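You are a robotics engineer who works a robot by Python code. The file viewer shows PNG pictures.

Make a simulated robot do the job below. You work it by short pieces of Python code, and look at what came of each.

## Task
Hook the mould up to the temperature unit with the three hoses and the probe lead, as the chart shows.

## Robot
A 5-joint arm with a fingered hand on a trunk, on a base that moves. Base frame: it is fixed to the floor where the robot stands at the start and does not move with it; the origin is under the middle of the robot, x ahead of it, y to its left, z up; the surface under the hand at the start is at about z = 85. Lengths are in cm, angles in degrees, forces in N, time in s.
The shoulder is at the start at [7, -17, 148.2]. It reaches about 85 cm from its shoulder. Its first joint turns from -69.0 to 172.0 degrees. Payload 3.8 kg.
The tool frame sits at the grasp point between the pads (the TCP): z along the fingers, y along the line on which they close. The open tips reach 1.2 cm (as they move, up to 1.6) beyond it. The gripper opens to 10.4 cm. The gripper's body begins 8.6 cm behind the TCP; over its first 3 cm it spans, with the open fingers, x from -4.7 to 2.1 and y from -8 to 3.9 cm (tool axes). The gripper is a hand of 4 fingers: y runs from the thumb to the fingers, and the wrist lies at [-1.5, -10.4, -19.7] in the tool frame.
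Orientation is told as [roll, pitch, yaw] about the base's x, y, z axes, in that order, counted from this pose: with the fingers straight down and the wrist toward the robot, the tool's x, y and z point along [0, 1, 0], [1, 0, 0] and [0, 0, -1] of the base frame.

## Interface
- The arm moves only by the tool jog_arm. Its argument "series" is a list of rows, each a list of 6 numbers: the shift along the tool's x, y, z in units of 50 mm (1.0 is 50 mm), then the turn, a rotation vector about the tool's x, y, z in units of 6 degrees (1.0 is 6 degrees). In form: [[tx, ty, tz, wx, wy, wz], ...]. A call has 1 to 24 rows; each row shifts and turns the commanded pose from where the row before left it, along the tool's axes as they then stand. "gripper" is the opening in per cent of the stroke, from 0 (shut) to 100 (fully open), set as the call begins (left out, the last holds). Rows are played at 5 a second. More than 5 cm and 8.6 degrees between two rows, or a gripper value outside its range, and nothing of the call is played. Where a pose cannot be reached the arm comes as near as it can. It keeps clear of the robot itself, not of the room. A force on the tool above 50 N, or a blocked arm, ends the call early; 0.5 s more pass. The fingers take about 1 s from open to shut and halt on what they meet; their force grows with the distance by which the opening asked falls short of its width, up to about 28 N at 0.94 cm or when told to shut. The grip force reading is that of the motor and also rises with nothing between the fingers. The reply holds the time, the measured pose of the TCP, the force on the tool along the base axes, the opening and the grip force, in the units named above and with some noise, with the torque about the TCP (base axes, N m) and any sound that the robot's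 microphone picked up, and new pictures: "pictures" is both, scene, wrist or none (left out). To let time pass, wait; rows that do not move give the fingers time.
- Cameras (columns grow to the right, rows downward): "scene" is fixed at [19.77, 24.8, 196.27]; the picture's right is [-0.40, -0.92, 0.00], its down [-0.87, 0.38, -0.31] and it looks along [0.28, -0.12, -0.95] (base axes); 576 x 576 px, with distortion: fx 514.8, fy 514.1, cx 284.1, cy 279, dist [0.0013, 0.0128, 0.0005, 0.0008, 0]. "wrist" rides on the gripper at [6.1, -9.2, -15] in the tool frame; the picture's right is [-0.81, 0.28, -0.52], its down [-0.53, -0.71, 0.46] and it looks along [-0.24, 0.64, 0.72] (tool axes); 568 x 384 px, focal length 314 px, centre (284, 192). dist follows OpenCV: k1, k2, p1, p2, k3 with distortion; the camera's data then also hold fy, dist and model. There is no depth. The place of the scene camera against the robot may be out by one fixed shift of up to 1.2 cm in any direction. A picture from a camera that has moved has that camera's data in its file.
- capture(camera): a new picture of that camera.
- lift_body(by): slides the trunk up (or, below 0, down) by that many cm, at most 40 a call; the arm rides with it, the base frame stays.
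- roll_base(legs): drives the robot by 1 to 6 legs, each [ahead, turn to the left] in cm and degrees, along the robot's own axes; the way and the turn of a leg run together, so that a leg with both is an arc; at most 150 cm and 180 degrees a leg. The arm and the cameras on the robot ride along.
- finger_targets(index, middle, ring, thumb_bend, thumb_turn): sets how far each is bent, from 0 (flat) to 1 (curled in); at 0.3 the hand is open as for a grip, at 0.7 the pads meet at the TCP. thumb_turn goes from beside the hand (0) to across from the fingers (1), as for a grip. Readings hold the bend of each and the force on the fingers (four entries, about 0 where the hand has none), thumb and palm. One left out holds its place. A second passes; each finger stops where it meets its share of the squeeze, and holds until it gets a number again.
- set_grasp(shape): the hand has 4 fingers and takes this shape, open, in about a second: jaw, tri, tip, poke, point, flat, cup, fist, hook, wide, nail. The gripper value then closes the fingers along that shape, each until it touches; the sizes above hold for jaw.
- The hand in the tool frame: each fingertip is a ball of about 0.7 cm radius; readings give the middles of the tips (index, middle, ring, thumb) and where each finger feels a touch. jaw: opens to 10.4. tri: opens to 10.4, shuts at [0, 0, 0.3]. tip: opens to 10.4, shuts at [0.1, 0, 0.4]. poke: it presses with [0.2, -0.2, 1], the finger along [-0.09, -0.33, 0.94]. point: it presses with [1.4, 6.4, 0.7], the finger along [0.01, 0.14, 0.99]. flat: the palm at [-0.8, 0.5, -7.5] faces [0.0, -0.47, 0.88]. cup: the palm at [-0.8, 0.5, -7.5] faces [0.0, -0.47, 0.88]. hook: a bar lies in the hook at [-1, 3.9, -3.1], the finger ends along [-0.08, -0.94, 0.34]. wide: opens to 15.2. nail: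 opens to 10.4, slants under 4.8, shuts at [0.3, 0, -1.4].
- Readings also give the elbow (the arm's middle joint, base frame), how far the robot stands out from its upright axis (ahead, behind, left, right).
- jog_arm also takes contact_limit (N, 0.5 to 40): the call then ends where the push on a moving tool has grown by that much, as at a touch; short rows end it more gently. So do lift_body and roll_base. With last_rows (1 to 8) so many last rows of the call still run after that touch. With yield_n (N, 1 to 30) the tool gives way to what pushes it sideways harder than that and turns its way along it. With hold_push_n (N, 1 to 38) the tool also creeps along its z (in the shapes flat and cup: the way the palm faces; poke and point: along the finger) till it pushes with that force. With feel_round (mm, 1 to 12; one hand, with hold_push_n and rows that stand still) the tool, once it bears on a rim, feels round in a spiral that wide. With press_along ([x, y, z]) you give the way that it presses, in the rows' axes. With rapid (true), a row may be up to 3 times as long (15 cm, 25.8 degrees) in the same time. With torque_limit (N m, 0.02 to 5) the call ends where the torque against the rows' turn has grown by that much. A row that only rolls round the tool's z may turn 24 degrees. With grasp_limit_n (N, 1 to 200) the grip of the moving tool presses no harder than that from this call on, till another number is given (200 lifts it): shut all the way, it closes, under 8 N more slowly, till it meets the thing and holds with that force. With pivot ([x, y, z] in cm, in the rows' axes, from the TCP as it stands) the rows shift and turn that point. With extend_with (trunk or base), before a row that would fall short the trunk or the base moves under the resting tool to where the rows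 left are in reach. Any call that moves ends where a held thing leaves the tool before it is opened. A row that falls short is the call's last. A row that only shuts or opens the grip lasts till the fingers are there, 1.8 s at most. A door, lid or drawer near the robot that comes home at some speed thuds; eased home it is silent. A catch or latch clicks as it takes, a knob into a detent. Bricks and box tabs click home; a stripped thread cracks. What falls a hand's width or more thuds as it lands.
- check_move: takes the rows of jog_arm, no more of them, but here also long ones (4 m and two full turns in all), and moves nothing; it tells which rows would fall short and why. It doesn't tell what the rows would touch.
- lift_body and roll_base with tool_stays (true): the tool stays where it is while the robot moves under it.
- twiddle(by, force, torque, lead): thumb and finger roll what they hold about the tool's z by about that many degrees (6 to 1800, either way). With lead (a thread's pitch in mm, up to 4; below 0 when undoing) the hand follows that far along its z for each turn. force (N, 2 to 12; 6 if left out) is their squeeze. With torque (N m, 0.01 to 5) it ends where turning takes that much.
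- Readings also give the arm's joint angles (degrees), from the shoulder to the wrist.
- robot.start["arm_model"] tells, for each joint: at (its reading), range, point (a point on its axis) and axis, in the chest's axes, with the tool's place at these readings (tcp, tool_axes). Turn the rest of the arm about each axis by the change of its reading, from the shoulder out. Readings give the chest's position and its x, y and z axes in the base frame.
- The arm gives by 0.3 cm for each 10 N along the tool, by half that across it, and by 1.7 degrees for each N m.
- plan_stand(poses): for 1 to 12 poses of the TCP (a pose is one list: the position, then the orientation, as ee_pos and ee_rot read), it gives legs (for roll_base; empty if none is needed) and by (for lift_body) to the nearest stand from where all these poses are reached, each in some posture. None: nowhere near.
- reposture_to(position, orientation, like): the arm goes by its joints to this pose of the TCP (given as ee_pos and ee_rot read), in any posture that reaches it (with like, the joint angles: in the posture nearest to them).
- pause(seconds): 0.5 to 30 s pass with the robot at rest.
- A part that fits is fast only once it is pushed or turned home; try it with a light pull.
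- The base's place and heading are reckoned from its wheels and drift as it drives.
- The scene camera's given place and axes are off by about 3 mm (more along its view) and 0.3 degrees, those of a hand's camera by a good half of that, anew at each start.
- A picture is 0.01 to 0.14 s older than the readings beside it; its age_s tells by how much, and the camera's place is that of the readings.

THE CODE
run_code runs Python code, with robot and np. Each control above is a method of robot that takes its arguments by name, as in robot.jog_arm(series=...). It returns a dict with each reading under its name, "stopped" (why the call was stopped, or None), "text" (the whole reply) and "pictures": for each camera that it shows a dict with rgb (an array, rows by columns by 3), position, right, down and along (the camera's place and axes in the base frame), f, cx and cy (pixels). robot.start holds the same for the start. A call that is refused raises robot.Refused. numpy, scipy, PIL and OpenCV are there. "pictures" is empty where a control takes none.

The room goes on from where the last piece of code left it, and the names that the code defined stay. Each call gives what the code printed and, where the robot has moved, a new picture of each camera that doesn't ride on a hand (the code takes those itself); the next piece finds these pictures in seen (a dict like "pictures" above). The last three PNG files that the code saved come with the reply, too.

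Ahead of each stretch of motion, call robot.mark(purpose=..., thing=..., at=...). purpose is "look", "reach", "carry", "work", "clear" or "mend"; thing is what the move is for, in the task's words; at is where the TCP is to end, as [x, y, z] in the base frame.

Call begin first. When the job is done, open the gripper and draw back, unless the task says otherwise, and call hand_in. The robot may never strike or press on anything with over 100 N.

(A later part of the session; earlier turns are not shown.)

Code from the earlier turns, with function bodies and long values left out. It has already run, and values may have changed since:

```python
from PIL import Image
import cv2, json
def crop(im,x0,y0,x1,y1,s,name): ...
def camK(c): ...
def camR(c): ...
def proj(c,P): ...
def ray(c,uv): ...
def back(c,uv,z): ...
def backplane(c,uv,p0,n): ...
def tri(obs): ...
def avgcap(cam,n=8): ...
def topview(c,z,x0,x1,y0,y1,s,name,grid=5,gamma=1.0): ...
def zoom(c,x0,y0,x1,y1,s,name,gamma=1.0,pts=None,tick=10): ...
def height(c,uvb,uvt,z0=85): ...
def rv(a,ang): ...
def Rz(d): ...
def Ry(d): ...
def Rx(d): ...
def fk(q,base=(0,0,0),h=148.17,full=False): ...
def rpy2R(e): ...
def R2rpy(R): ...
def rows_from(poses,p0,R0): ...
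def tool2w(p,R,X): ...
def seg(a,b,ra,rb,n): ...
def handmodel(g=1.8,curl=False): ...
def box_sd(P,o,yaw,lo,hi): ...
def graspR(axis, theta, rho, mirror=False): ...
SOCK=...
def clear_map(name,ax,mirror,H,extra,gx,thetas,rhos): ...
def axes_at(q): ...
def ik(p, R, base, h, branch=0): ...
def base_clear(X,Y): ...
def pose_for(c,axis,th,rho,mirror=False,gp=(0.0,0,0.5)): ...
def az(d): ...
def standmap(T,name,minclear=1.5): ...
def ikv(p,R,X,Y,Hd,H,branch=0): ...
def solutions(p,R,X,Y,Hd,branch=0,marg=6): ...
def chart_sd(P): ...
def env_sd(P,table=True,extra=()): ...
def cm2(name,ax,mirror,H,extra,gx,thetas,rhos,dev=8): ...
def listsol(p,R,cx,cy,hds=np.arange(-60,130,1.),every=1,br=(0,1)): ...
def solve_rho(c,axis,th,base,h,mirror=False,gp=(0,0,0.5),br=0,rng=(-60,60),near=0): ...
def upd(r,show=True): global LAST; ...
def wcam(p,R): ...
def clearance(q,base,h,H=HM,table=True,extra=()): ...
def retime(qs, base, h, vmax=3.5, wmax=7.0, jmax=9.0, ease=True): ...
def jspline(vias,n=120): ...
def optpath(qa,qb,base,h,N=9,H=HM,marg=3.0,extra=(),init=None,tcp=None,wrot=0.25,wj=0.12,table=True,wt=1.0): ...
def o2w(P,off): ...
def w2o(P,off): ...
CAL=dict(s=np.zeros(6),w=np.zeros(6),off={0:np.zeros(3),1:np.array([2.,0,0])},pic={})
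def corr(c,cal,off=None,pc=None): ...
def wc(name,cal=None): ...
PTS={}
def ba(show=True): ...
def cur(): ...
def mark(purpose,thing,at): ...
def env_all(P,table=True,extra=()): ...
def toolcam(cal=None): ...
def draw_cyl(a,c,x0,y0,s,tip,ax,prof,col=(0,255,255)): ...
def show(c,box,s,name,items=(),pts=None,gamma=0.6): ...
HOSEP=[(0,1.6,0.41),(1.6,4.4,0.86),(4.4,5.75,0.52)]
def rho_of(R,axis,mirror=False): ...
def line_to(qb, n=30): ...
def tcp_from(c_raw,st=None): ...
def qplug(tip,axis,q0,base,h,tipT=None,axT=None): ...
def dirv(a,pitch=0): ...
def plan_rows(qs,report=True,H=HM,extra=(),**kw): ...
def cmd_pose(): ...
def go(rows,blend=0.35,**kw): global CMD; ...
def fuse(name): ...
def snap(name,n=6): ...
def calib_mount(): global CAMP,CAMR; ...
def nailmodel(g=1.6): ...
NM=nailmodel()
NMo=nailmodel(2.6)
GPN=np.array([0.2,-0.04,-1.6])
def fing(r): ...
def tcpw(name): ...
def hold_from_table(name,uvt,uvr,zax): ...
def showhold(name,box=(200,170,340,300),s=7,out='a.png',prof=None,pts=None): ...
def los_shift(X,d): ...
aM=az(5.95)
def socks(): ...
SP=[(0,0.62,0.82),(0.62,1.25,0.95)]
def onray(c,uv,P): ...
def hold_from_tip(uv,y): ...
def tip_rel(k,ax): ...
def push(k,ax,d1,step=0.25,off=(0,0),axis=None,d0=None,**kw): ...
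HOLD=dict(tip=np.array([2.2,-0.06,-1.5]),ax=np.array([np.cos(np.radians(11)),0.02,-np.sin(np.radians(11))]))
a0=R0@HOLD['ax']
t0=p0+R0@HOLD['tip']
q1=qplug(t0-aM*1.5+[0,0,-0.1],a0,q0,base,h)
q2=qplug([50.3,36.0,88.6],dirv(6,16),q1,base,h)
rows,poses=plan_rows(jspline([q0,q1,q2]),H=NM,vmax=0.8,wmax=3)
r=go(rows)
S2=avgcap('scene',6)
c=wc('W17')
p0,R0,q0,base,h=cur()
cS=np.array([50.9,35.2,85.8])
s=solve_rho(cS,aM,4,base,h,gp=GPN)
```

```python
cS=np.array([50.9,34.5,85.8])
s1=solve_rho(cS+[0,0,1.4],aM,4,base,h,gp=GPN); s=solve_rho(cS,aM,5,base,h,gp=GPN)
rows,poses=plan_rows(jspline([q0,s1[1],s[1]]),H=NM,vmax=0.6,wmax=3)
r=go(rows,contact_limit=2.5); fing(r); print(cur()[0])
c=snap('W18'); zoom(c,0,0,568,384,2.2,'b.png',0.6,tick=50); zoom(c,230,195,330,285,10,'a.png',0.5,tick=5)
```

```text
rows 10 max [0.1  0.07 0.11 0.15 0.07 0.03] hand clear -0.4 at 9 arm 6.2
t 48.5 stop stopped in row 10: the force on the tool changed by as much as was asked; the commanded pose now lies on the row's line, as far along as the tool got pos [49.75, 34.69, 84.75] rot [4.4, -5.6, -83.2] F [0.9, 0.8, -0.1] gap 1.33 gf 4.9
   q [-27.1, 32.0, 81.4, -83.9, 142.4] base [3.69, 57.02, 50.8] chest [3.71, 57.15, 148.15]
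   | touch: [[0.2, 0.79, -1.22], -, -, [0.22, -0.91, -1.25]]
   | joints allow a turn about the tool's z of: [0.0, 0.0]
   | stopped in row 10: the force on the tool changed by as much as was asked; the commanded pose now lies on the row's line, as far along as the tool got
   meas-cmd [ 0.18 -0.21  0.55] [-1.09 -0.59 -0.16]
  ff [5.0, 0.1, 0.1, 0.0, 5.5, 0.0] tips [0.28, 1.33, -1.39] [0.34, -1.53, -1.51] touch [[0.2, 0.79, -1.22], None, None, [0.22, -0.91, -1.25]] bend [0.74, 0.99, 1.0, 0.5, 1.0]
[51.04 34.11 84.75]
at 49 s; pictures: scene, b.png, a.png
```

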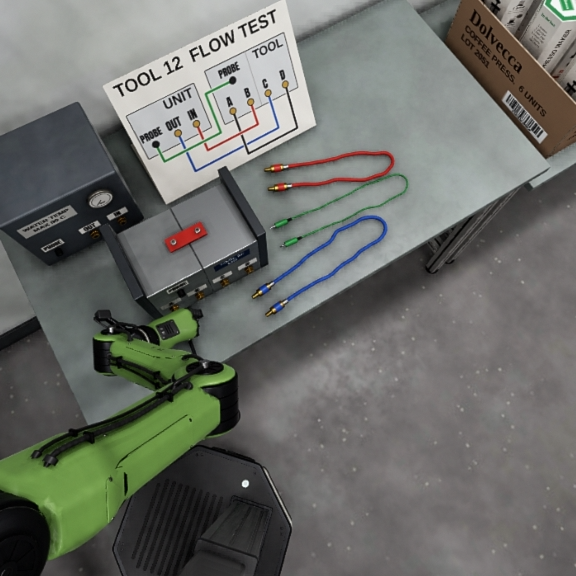

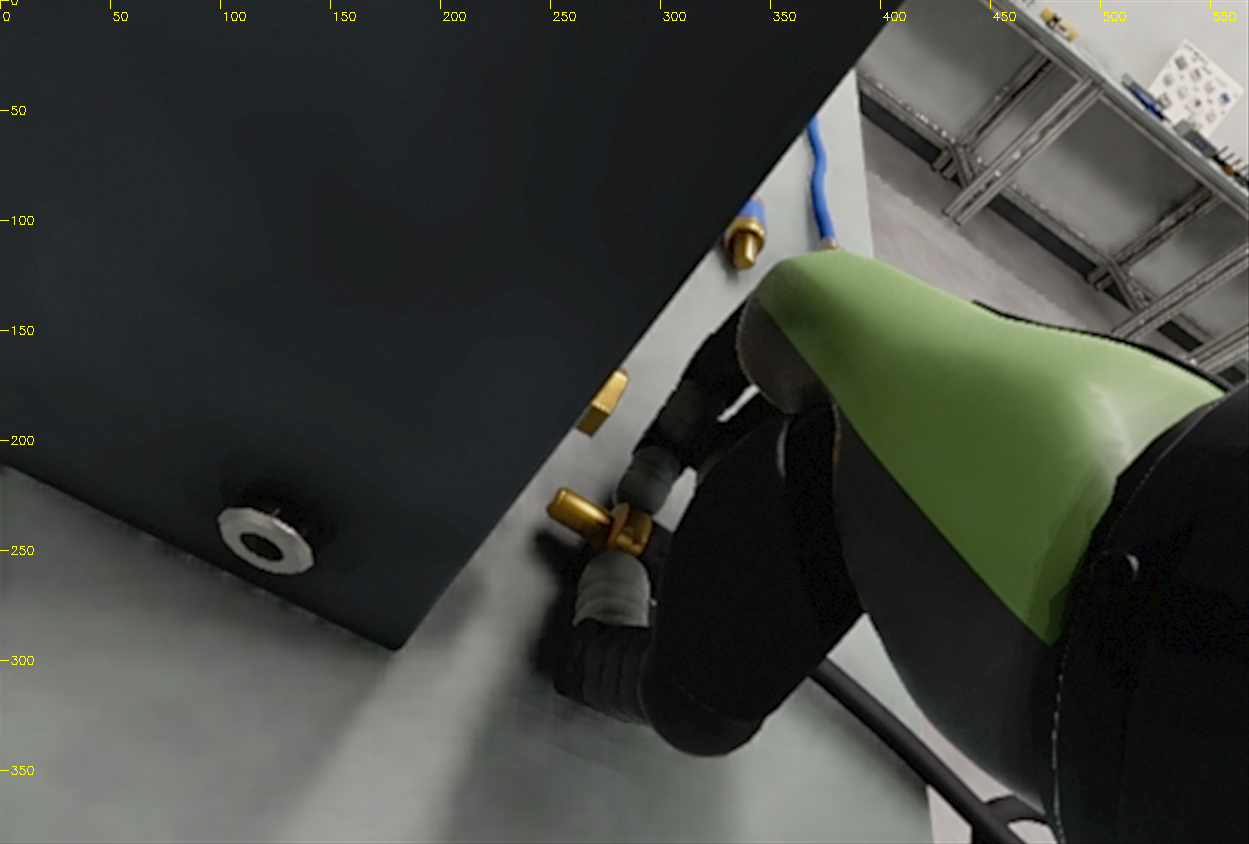

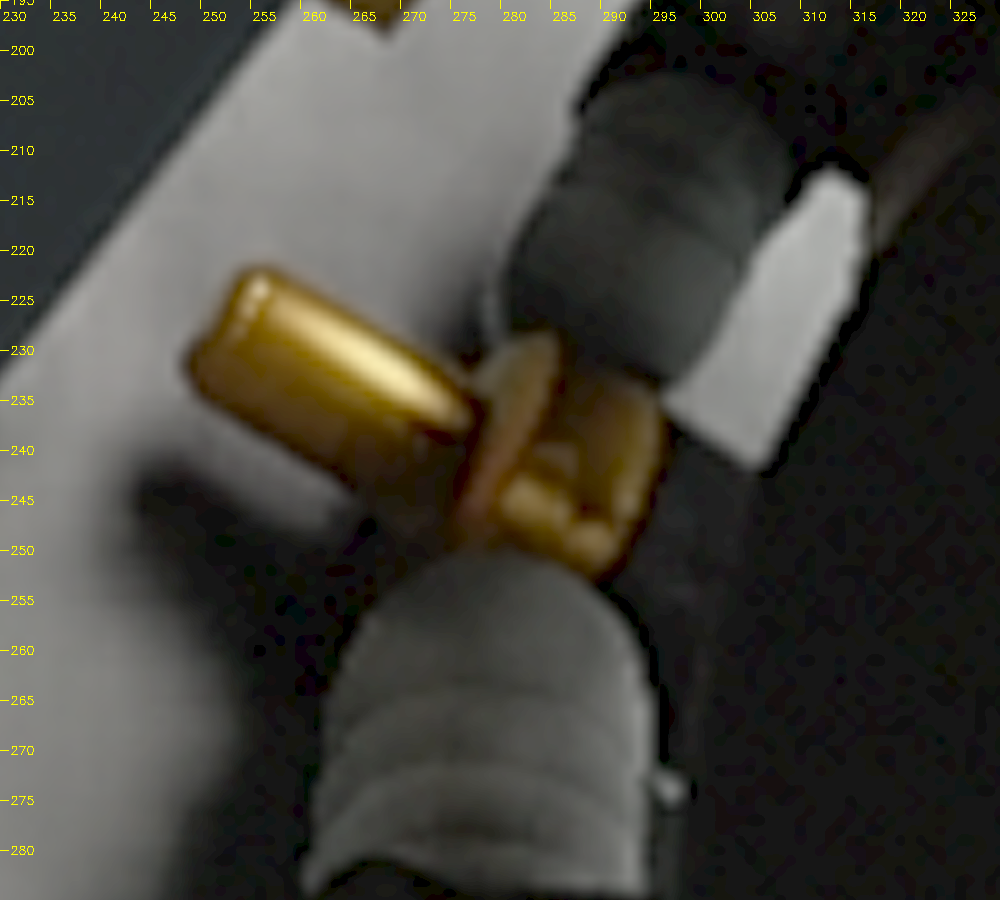

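```python
p0,R0,q0,base,h=cur(); c=wc('W18')
pk=back(c,[(252.3,227.3),(276,240.5)],86.03); aK=pk[0]-pk[1]; aK/=np.linalg.norm(aK); print(pk,np.degrees(np.arctan2(aK[1],aK[0])))
pc=p0+R0@np.array([0.24,-0.08,-1.3]); aK=pk[0]-pc; aK[2]=0; print(pc,np.linalg.norm(aK),np.degrees(np.arctan2(aK[1],aK[0])))
aK=az(6.0); cN=pc-aK*1.65; cN[2]=86.3
GPN=np.array([0.22,-0.06,-1.6])
sa=solve_rho(cN,aK,10,base,h,gp=GPN); sb=solve_rho(cN-[0,0,0.5],aK,10,base,h,gp=GPN); print(sa[0],sa[2])
rows,poses=plan_rows(jspline([q0,sa[1],sb[1]]),H=NMo,vmax=0.5,wmax=3)
r=go([[0,0,0,0,0,0]]+rows,gripper=23,contact_limit=3); fing(r); print(cur()[0])
c=snap('W19'); zoom(c,0,0,568,384,2.2,'b.png',0.6,tick=50); zoom(c,200,185,330,295,8,'a.png',0.5,tick=5)
```

```text
[[53.23 34.63 86.03]
 [51.72 34.49 86.03]] 5.560073309551855
[51.16 34.33 86.05] 2.0984195728906982 8.41778662301918
0.14954309599709117 [49.58 34.1  84.69]
rows 8 max [0.09 0.07 0.06 0.33 0.26 0.05] hand clear -0.3 at 7 arm 6.4
t 51.9 stop stopped in row 9: the force on the tool changed by as much as was asked; the commanded pose now lies on the row's line, as far along as the tool got pos [48.28, 34.83, 84.32] rot [10.4, 1.0, -83.2] F [0.9, 0.0, 0.4] gap 2.42 gf 0.1
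   q [-34.1, 32.4, 86.1, -74.8, 150.3] base [3.69, 57.02, 50.8] chest [3.69, 57.15, 148.15]
   | touch: [[0.03, 1.86, -0.69], -, -, -]
   | joints allow a turn about the tool's z of: [0.0, 0.0]
   | stopped in row 9: the force on the tool changed by as much as was asked; the commanded pose now lies on the row's line, as far along as the tool got
   meas-cmd [-0.02  0.16  0.13] [0.62 0.4  0.09]
  ff [0.4, 0.1, 0.0, 0.0, 0.0, 0.1] tips [0.25, 1.9, -1.39] [0.28, -2.01, -1.51] touch [[0.03, 1.86, -0.69], None, None, None] bend [0.71, 0.93, 0.95, 0.5, 1.0]
[49.57 34.27 84.32]
at 52 s; pictures: scene, b.png, a.png
```

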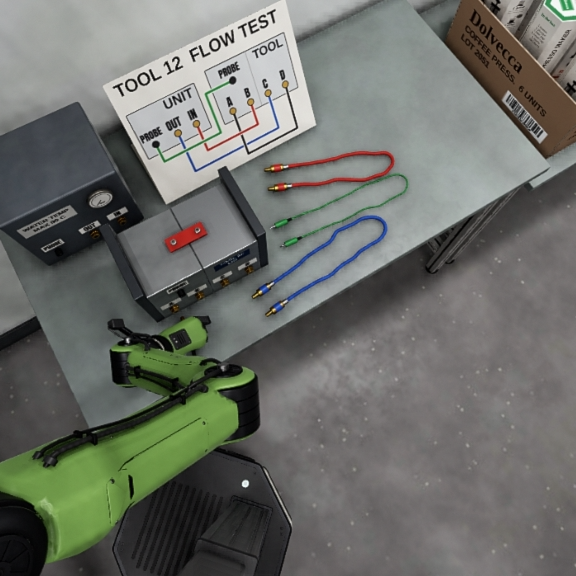

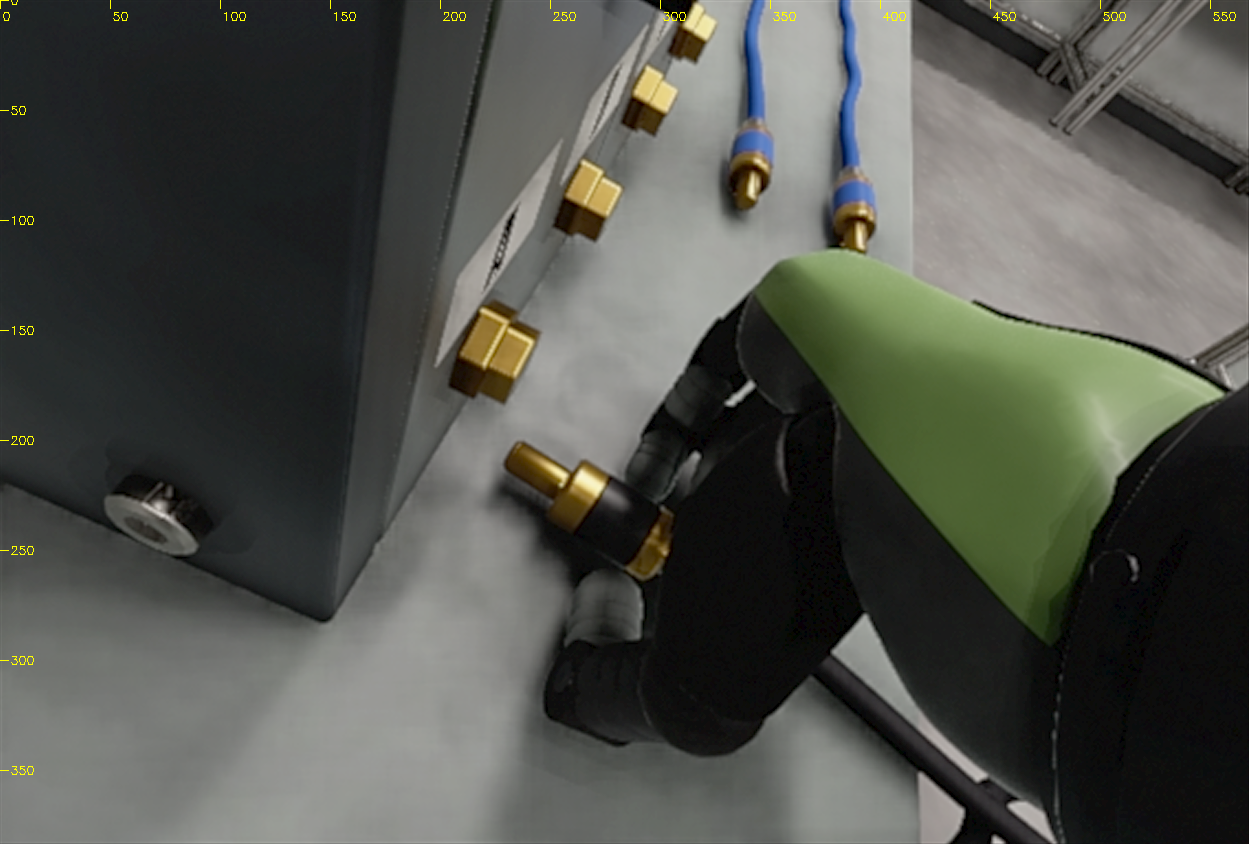

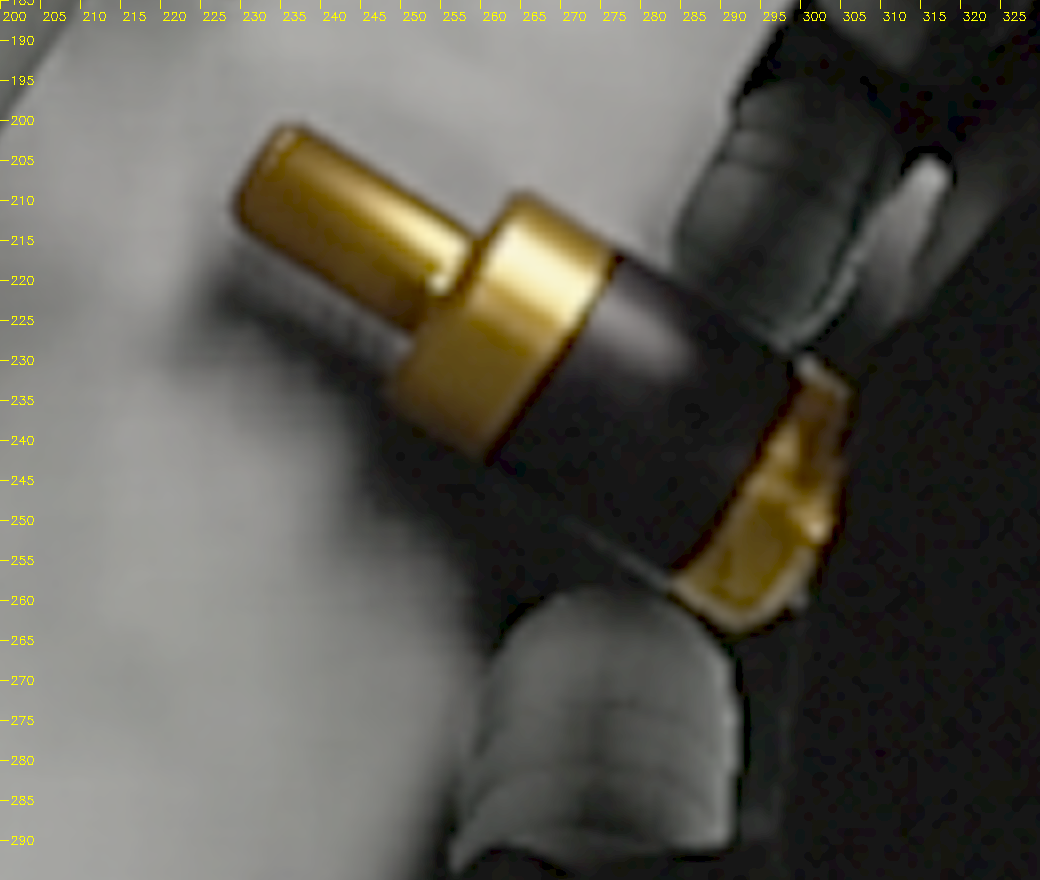

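```python
Z=[0,0,0,0,0,0]
r=upd(robot.jog_arm(series=[Z],gripper=0,grasp_limit_n=6,hold_push_n=3)); fing(r); CMD=None
r=upd(robot.jog_arm(series=[Z,Z],grasp_limit_n=20)); fing(r)
c=snap('W20'); zoom(c,200,185,330,295,8,'a.png',0.5,tick=5)
```

```text
t 53.6 stop None pos [48.07, 34.89, 84.31] rot [10.3, 0.9, -83.2] F [-0.6, 1.0, 3.0] gap 1.3 gf 5.6
   q [-34.0, 32.4, 86.0, -74.8, 150.3] base [3.69, 57.02, 50.8] chest [3.64, 57.18, 148.15]
   | touch: [[0.12, 1.12, -1.14], -, -, [0.24, -0.91, -1.63]]
   | joints allow a turn about the tool's z of: [0.0, 0.0]
  ff [10.7, 0.0, 0.0, 0.1, 6.8, 0.1] tips [0.31, 1.29, -1.46] [0.31, -1.48, -1.48] touch [[0.12, 1.12, -1.14], None, None, [0.24, -0.91, -1.63]] bend [0.74, 0.99, 1.0, 0.5, 1.0]
t 54.5 stop None pos [48.29, 34.83, 84.23] rot [10.3, 0.9, -83.2] F [-0.5, -0.7, 5.0] gap 1.18 gf 20.4
   q [-33.9, 32.4, 85.8, -74.7, 150.2] base [3.69, 57.02, 50.8] chest [3.66, 57.18, 148.16]
   | mean force: [0.04, 0.23, 2.92]
   | touch: [[0.28, 0.9, -1.58], -, -, [0.18, -0.97, -1.64]]
   | joints allow a turn about the tool's z of: [0.0, 0.0]
  ff [22.1, 0.0, 0.0, 0.0, 21.4, 0.0] tips [0.3, 1.29, -1.36] [0.32, -1.43, -1.63] touch [[0.28, 0.9, -1.58], None, None, [0.18, -0.97, -1.64]] bend [0.74, 1.0, 1.0, 0.5, 1.0]
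at 55 s; pictures: scene, a.png
```

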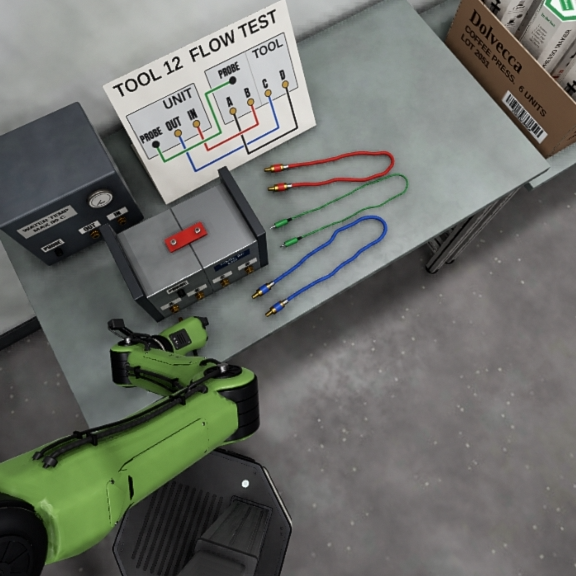

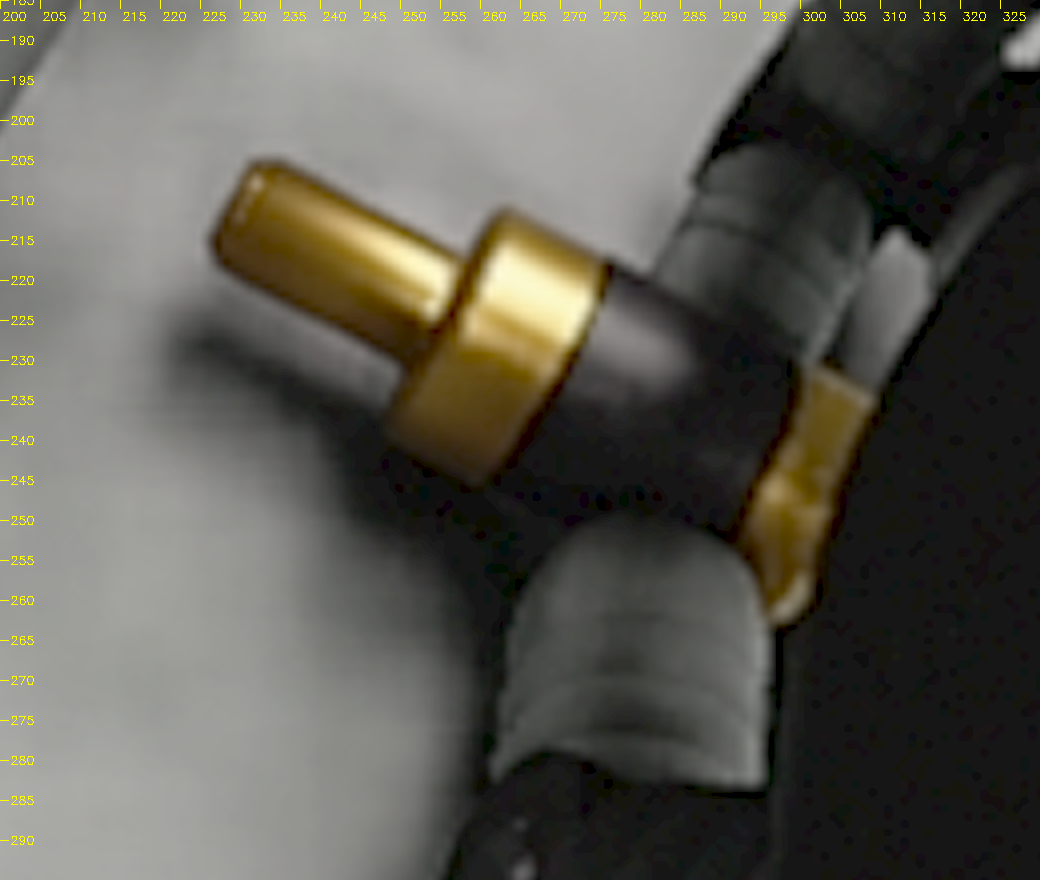

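```python
HOLD=hold_from_table('W20',(229.3,210.3),(255,224.5),85.84); print(HOLD,HOLD['tip']-HOLD['ax']*(HOLD['tip'][0]-0.27)/HOLD['ax'][0])
showhold('W20',(200,185,330,295),8,'c.png')
p0,R0,q0,base,h=cur(); t0=p0+R0@HOLD['tip']
q1=qplug(t0+[-0.4,0,1.2],R0@HOLD['ax'],q0,base,h); q2=qplug(SOCK['A']-aM*1.3+[0,0,-1.0],aM,q1,base,h); q3=qplug(SOCK['A']-aM*0.9,aM,q2,base,h); print(q3,rho_of(fk(q3,base,h)[1],aM))
mark('carry','black hose, plug to port A',fk(q3,base,h)[0])
rows,poses=plan_rows(jspline([q0,q1,q2,q3]),H=NM,vmax=0.8,wmax=3)
r=go(rows); fing(r)
c=snap('W21'); S2=avgcap('scene',12)
p,R=tcpw('W21'); tipw=p+R@HOLD['tip']; print('tip-A',(tipw-SOCK['A'])@Rz(5.95),'axis',(R@HOLD['ax'])@Rz(5.95))
show(c,(175,165,315,275),8,'a.png',[(tipw,R@HOLD['ax'],HOSEP),(SOCK['A'],-aM,SP)],gamma=0.7)
show(corr(S2,CAL['s']),(158,295,198,335),24,'b.png',[(tipw,R@HOLD['ax'],HOSEP),(SOCK['A'],-aM,SP)],gamma=0.7)
```

```text
{'tip': array([ 3.85,  0.22, -0.94]), 'ax': array([0.98, 0.07, 0.18])} [ 0.27 -0.02 -1.59]
[-39.56  36.06  96.18 -80.91 150.77] 0.9177939252444419
rows 8 max [0.1  0.07 0.14 0.15 0.06 0.22] hand clear 0.1 at 0 arm 7.9
t 56.8 stop None pos [47.84, 34.53, 88.16] rot [10.1, -1.4, -79.3] F [-0.3, -0.6, 0.1] gap 1.11 gf 19.9
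   q [-39.8, 36.1, 96.4, -80.7, 150.8] base [3.69, 57.02, 50.8] chest [3.71, 57.15, 148.15]
   | touch: [[0.35, 0.77, -1.59], -, -, [0.34, -0.9, -1.57]]
   | joints allow a turn about the tool's z of: [0.0, 0.0]
   meas-cmd [ 0.04 -0.07 -0.03] [ 0.23 -0.05 -0.1 ]
  ff [17.2, 0.1, 0.0, 0.0, 17.8, 0.1] tips [0.3, 1.29, -1.36] [0.29, -1.46, -1.42] touch [[0.35, 0.77, -1.59], None, None, [0.34, -0.9, -1.57]] bend [0.74, 1.0, 1.0, 0.5, 1.0]
tip-A [-0.9  -0.13 -0.03] axis [ 1.  0. -0.]
at 57 s; pictures: scene, c.png, a.png, b.png
```

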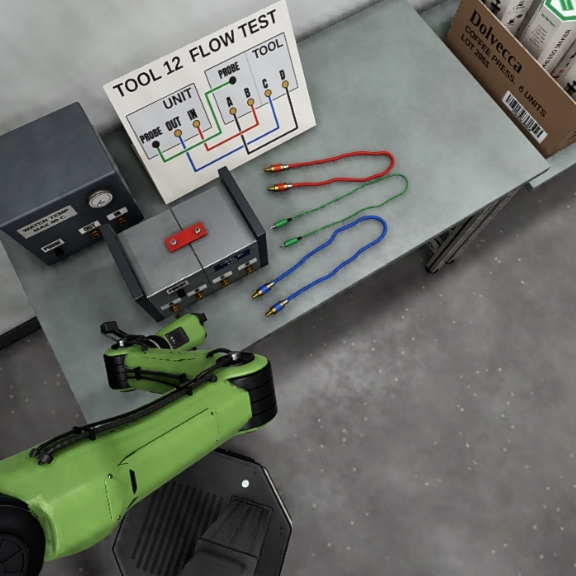

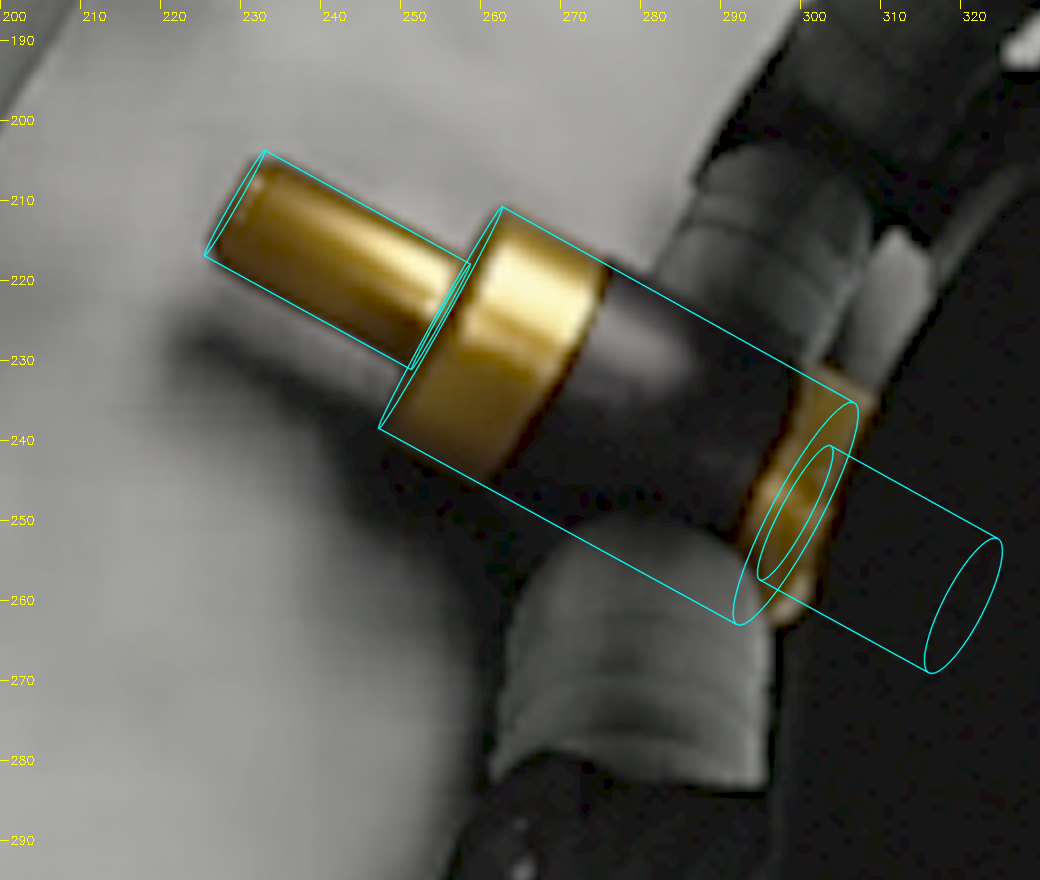

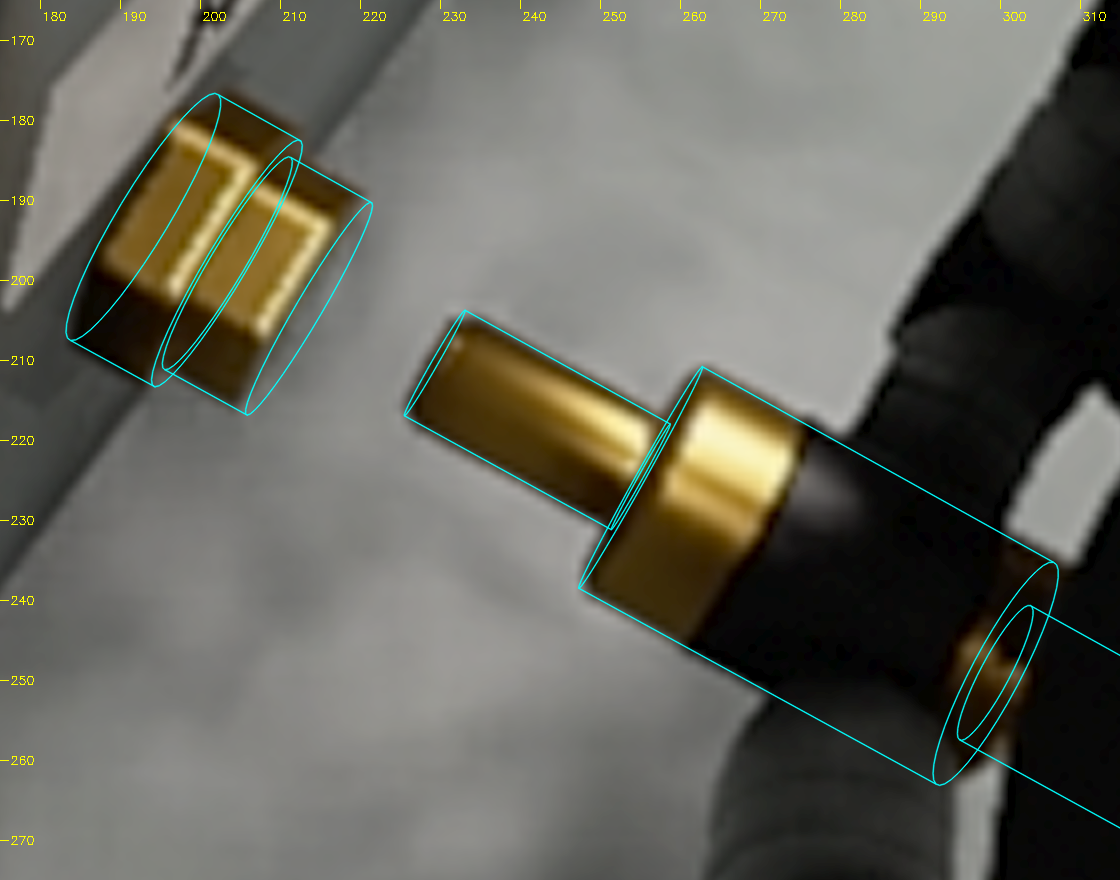

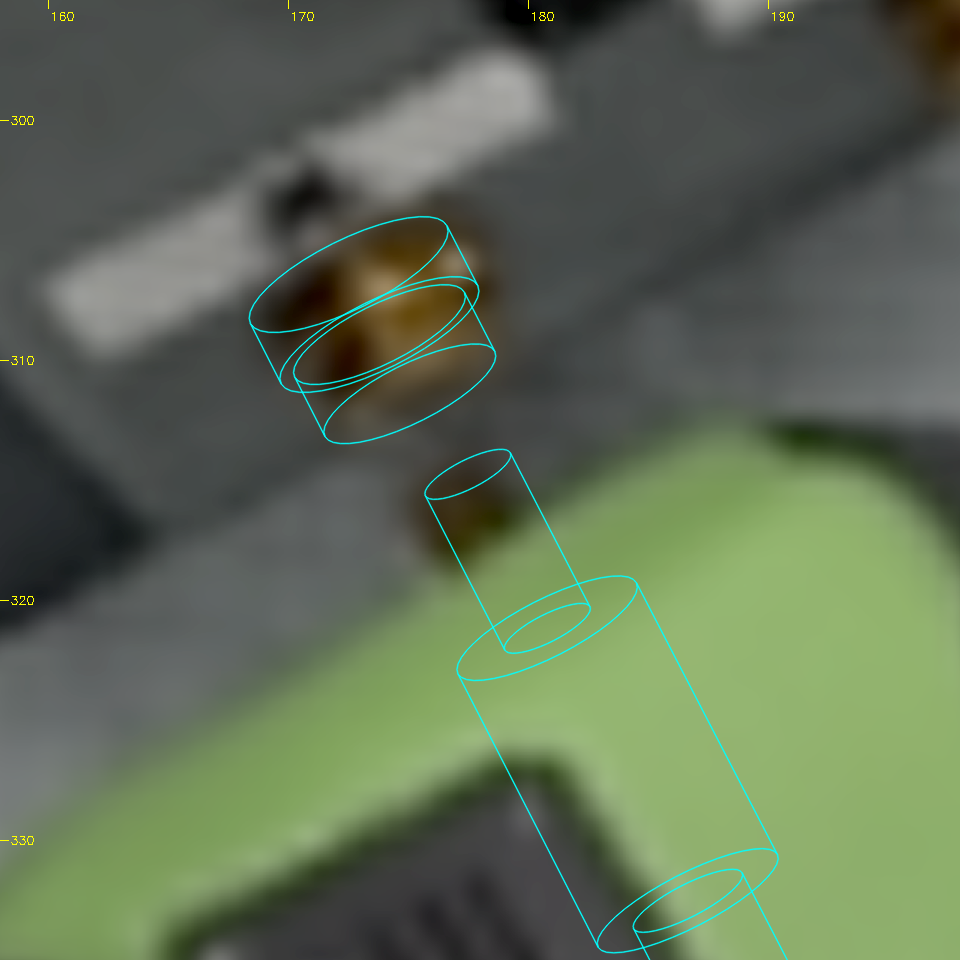

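```python
def facemap(cam,k,ax,arange=(-2.6,2.4),lrange=(-3.5,3.5),s=110,gamma=0.7,dz=0):
    l=np.cross([0,0,1],ax); A=np.arange(arange[1],arange[0],-1/s); L=np.arange(lrange[1],lrange[0],-1/s)
    AA,LL=np.meshgrid(A,L,indexing='ij'); P=SOCK[k]+AA[...,None]*ax+LL[...,None]*l+[0,0,dz]
    uv=proj(cam,P.reshape(-1,3)).reshape(AA.shape+(2,)).astype(np.float32)
    im=cv2.remap(cam['rgb'],uv[...,0],uv[...,1],cv2.INTER_LANCZOS4); raw=im.astype(float)
    im=(255*(im/255.)**gamma).astype(np.uint8)
    for y in np.arange(-3,3.1,0.5):
        q=int((lrange[1]-y)*s); cv2.line(im,(q,0),(q,im.shape[0] if y==0 else 14),(0,255,255),1); cv2.line(im,(q,im.shape[0]-14),(q,im.shape[0]),(0,255,255),1); cv2.putText(im,'%g'%y,(q+2,26),0,0.4,(255,255,0),1)
    for x in np.arange(-2,2.1,1): r_=int((arange[1]-x)*s); cv2.line(im,(0,r_),(20,r_),(0,255,255),1); cv2.putText(im,'%g'%x,(22,r_+4),0,0.4,(255,255,0),1)
    return im,raw,A,L
S2=avgcap('scene',30); cs=corr(S2,CAL['s'])
im,raw,A,L=facemap(cs,'A',aM,(-2.6,3.4),s=150); Image.fromarray(im).save('a.png')
for a0,a1 in ((-1.35,-1.0),(0.1,0.5),(0.7,1.1),(1.9,2.3)):
    m=(A>a0)&(A<a1); pr=raw[m].mean(0)[::15]; k=np.abs(L[::15])<(1.35 if a0<1.5 else 9)
    if a0<1.5: print(a0,'\n',L[::15][k].round(1),'\n B',pr[k,2].round(),'\n R-B',(pr[k,0]-pr[k,2]).round())
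```

```text
-1.35 
 [ 1.3  1.2  1.1  1.   0.9  0.8  0.7  0.6  0.5  0.4  0.3  0.2  0.1 -0.  -0.1 -0.2 -0.3 -0.4 -0.5 -0.6 -0.7 -0.8 -0.9 -1.  -1.1 -1.2 -1.3] 
 B [65. 65. 65. 63. 62. 62. 60. 51. 33. 16.  8.  7.  8.  7.  5.  7. 16. 26. 35. 40. 42. 42. 40. 38. 39. 40. 43.] 
 R-B [-2. -2. -2. -2. -1.  1.  4.  8. 13. 18. 22. 24. 25. 24. 21. 17. 12.  8.  5.  2.  1.  1.  1.  0.  0.  0.  0.]
0.1 
 [ 1.3  1.2  1.1  1.   0.9  0.8  0.7  0.6  0.5  0.4  0.3  0.2  0.1 -0.  -0.1 -0.2 -0.3 -0.4 -0.5 -0.6 -0.7 -0.8 -0.9 -1.  -1.1 -1.2 -1.3] 
 B [43. 42. 41. 40. 39. 34. 24. 14.  9.  8.  8. 13. 21. 28. 32. 32. 30. 27. 24. 22. 21. 19. 19. 23. 31. 38. 42.] 
 R-B [-2. -1. -1.  1.  4.  7. 12. 16. 19. 21. 25. 29. 35. 41. 45. 47. 49. 49. 47. 43. 38. 31. 23. 15.  9.  4.  0.]
0.7 
 [ 1.3  1.2  1.1  1.   0.9  0.8  0.7  0.6  0.5  0.4  0.3  0.2  0.1 -0.  -0.1 -0.2 -0.3 -0.4 -0.5 -0.6 -0.7 -0.8 -0.9 -1.  -1.1 -1.2 -1.3] 
 B [41. 39. 36. 31. 24. 16. 11. 10.  8.  4.  0.  1.  9. 22. 36. 45. 40. 25. 12.  7. 18. 38. 45. 34. 22. 24. 32.] 
 R-B [-1. -0.  1.  3.  6. 11. 15. 19. 22. 25. 28. 35. 44. 52. 58. 62. 63. 61. 58. 54. 49. 43. 36. 27. 18. 10.  4.]
at 57 s; pictures: a.png
```

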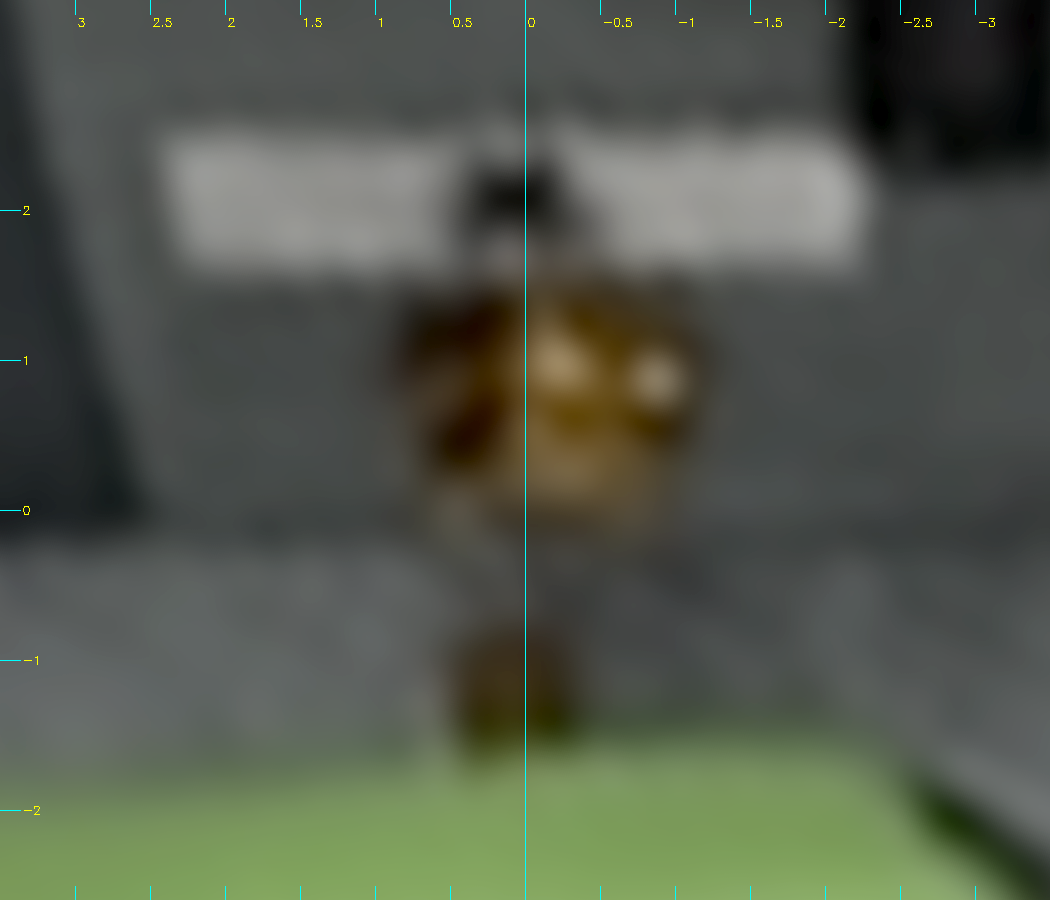

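```python
def look(name,k,ax,prof=None,sp=None,box=None,n=24):
    c=snap(name); cs=corr(avgcap('scene',n),CAL['s']); p,R=tcpw(name); tipw=p+R@HOLD['tip']; l=np.cross([0,0,1],ax); d=tipw-SOCK[k]
    o=c['position']-SOCK[k]; so=cs['position']-SOCK[k]
    print('model tip rel',np.array([d@ax,d@l,d[2]]),'wrist cam (a,l,v)',np.array([o@ax,o@l,o[2]]),'scene cam',np.array([so@ax,so@l,so[2]]))
    # wrist view rectified on the plane through the socket axis that faces the camera
    e=np.cross(o,ax); e/=np.linalg.norm(e); s=150
    A=np.arange(1.8,-3.6,-1/s); L=np.arange(1.6,-1.6,-1/s); AA,LL=np.meshgrid(A,L,indexing='ij')
    print('e_perp (l,v)',e@l,e[2])
    ims=[]
    for cam,ee in ((c,e),(cs,l)):
        P=SOCK[k]+AA[...,None]*ax+LL[...,None]*ee; uv=proj(cam,P.reshape(-1,3)).reshape(AA.shape+(2,)).astype(np.float32)
        im=cv2.remap(cam['rgb'],uv[...,0],uv[...,1],cv2.INTER_LANCZOS4); im=(255*(im/255.)**0.6).astype(np.uint8); ov=im.copy()
        for y in np.arange(-1.5,1.6,0.5):
            q=int((1.6-y)*s); cv2.line(ov,(q,0),(q,im.shape[0]),(0,255,255),1); cv2.putText(im,'%g'%y,(q+2,14),0,0.4,(255,255,0),1)
        for x in np.arange(-3,1.6,1): r_=int((1.8-x)*s); cv2.line(im,(0,r_),(20,r_),(0,255,255),1); cv2.putText(im,'%g'%x,(22,r_+4),0,0.4,(255,255,0),1)
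        ims.append(cv2.addWeighted(im,0.65,ov,0.35,0))
    Image.fromarray(np.hstack(ims)).save('a.png'); return c,cs
mark('work','black hose, plug into port A',SOCK['A']-aM*2.0+[0,0,-1.5])
r=push('A',aM,-0.5,step=0.15,off=(-0.28,-0.42))
c,cs=look('W22','A',aM)
```

```text
t 57.6 stop None pos [48.05, 34.37, 87.7] rot [10.2, -1.5, -79.3] F [0.6, 0.1, -0.8] gap 1.1 gf 20.9
   q [-39.1, 36.0, 94.9, -79.8, 150.4] base [3.69, 57.02, 50.8] chest [3.7, 57.14, 148.15]
   | touch: [[0.39, 0.74, -1.49], -, -, [0.29, -0.89, -1.59]]
   | joints allow a turn about the tool's z of: [0.0, 0.0]
   meas-cmd [-0.18 -0.   -0.07] [ 0.17  0.05 -0.11]
  ff [17.1, 0.1, 0.0, 0.1, 17.7, 0.0] tips [0.3, 1.29, -1.36] [0.29, -1.46, -1.42] touch [[0.39, 0.74, -1.49], None, None, [0.29, -0.89, -1.59]] bend [0.74, 1.0, 1.0, 0.5, 1.0]
  tip rel [-0.68 -0.26 -0.48] F(a,l,v) [ 0.61  0.04 -0.8 ] T [-0.01, 0.03, 0.0]
model tip rel [-0.67 -0.29 -0.42] wrist cam (a,l,v) [-1.61  9.55 13.88] scene cam [-35.12  -6.64 105.83]
e_perp (l,v) 0.8239583963116286 -0.5666502988153886
at 58 s; pictures: scene, a.png
```

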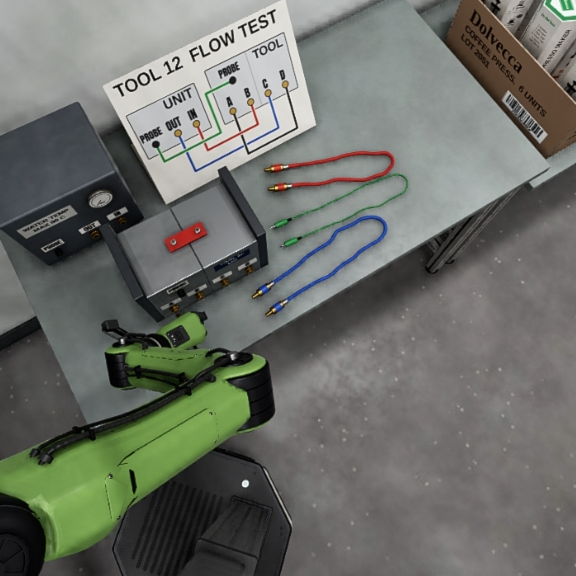

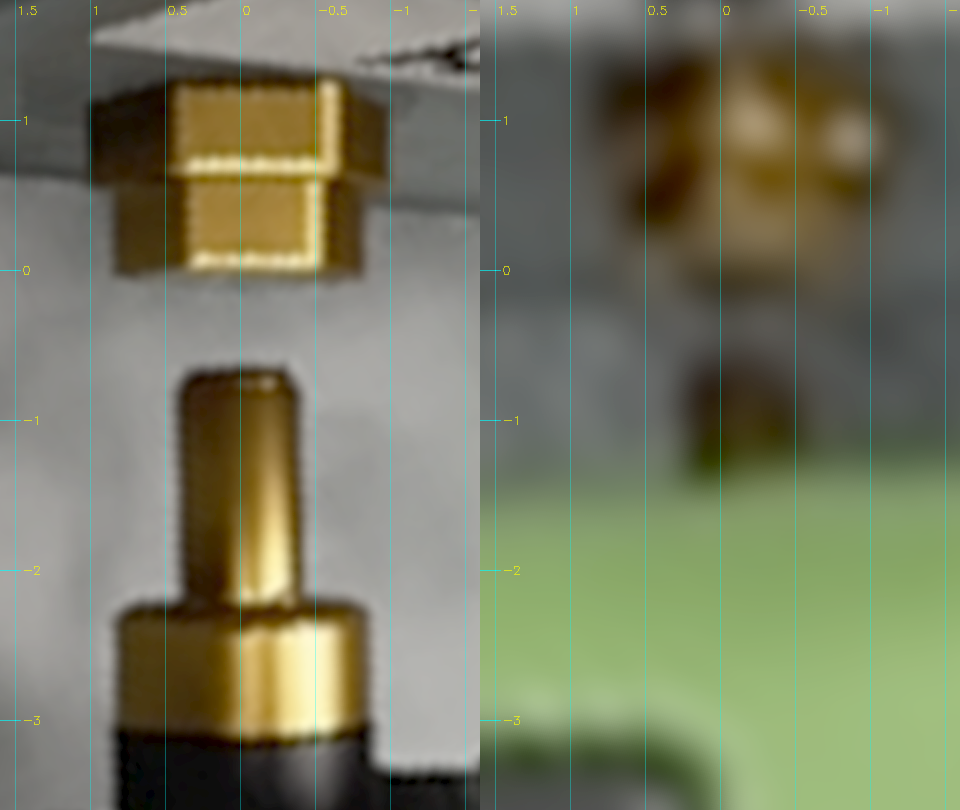

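```python
r=push('A',aM,1.0,step=0.2,off=(-0.27,-0.43),d0=-0.55,contact_limit=6)
c,cs=look('W23','A',aM,n=8)
```

```text
t 59.9 stop stopped in row 8: the force on the tool changed by as much as was asked; the commanded pose now lies on the row's line, as far along as the tool got pos [49.31, 34.35, 87.79] rot [10.0, -2.6, -79.3] F [-2.1, 1.0, -1.3] gap 1.1 gf 20.2
   q [-37.2, 36.3, 93.2, -80.7, 149.2] base [3.69, 57.02, 50.8] chest [3.68, 57.18, 148.2]
   | touch: [[0.37, 0.76, -1.51], -, -, [0.28, -0.88, -1.61]]
   | joints allow a turn about the tool's z of: [0.0, 0.0]
   | stopped in row 8: the force on the tool changed by as much as was asked; the commanded pose now lies on the row's line, as far along as the tool got
   meas-cmd [-0.41 -0.17  0.03] [ 0.24 -0.07 -0.09]
  ff [17.2, 0.0, 0.0, 0.0, 19.2, 0.1] tips [0.3, 1.29, -1.36] [0.29, -1.48, -1.5] touch [[0.37, 0.76, -1.51], None, None, [0.28, -0.88, -1.61]] bend [0.74, 1.0, 1.0, 0.5, 1.0]
  tip rel [ 0.57 -0.39 -0.4 ] F(a,l,v) [-1.99  1.21 -1.3 ] T [-0.02, -0.01, 0.08]
model tip rel [ 0.56 -0.39 -0.39] wrist cam (a,l,v) [-0.38  9.73 13.72] scene cam [-35.12  -6.64 105.83]
e_perp (l,v) 0.8156990972995727 -0.5784764322465197
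at 60 s; pictures: scene, a.png
```

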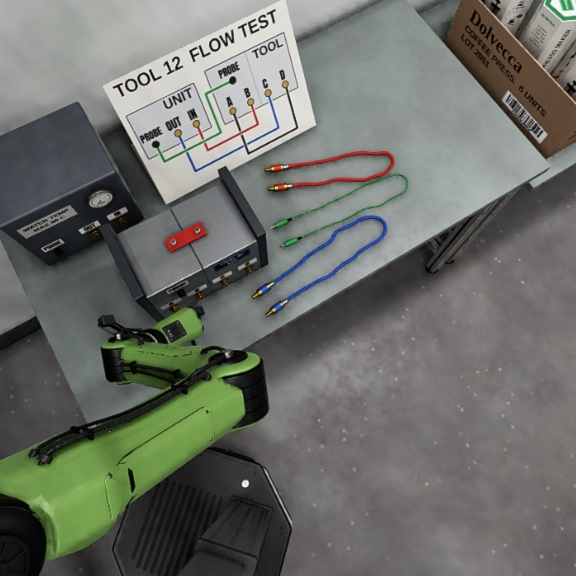

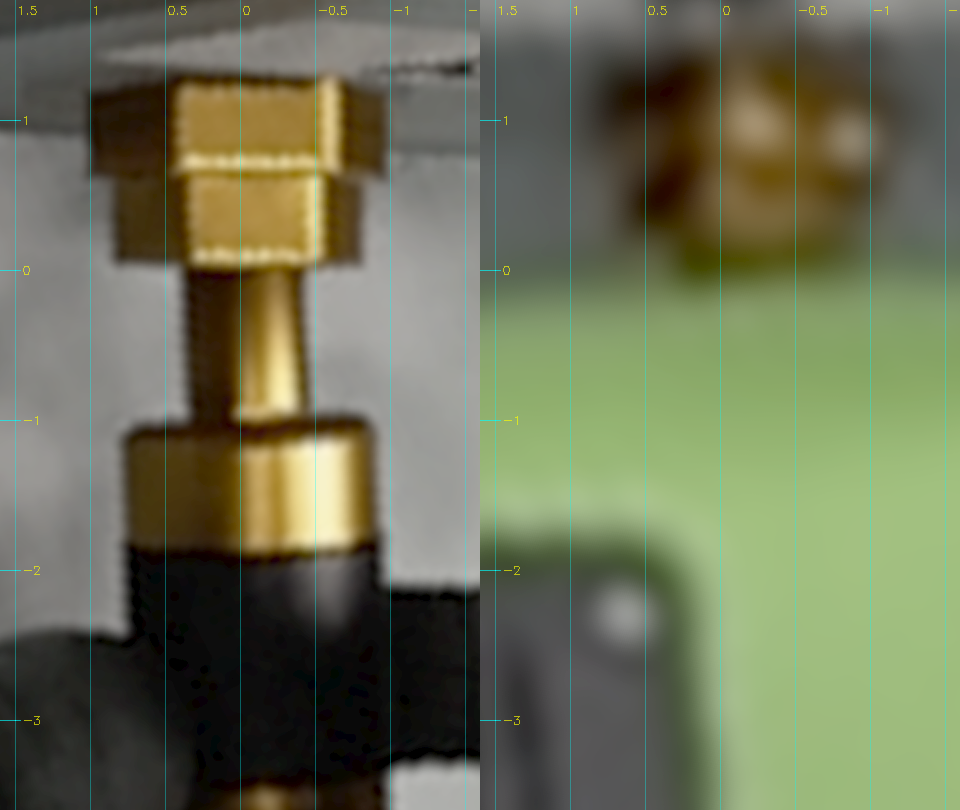

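```python
r=push('A',aM,2.0,step=0.15,off=(-0.22,-0.47),contact_limit=16)
c,cs=look('W24','A',aM,n=4)
```

```text
t 62.6 stop stopped in row 10: the force on the tool changed by as much as was asked; the commanded pose now lies on the row's line, as far along as the tool got pos [49.94, 34.31, 88.0] rot [10.3, -3.3, -79.9] F [-8.4, 1.9, -3.1] gap 1.01 gf 19.5
   q [-36.1, 36.5, 92.3, -81.3, 149.0] base [3.7, 57.03, 50.9] chest [3.5, 57.26, 148.05]
   | touch: [[0.42, 0.73, -1.58], -, -, [0.1, -1.05, -1.65]]
   | joints allow a turn about the tool's z of: [0.0, 0.0]
   | stopped in row 10: the force on the tool changed by as much as was asked; the commanded pose now lies on the row's line, as far along as the tool got
   meas-cmd [-0.77 -0.36  0.28] [0.04 0.24 0.48]
  ff [17.6, 0.0, 0.1, 0.0, 21.3, 0.0] tips [0.26, 1.15, -1.22] [0.03, -1.37, -1.54] touch [[0.42, 0.73, -1.58], None, None, [0.1, -1.05, -1.65]] bend [0.74, 1.0, 1.0, 0.5, 1.0]
  tip rel [ 1.18 -0.52 -0.17] F(a,l,v) [-8.16  2.76 -3.1 ] T [-0.05, -0.12, 0.01]
model tip rel [ 1.18 -0.53 -0.2 ] wrist cam (a,l,v) [ 0.27  9.75 13.79] scene cam [-35.12  -6.64 105.83]
e_perp (l,v) 0.8164938377449581 -0.5773541486163499
at 63 s; pictures: scene, a.png
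```

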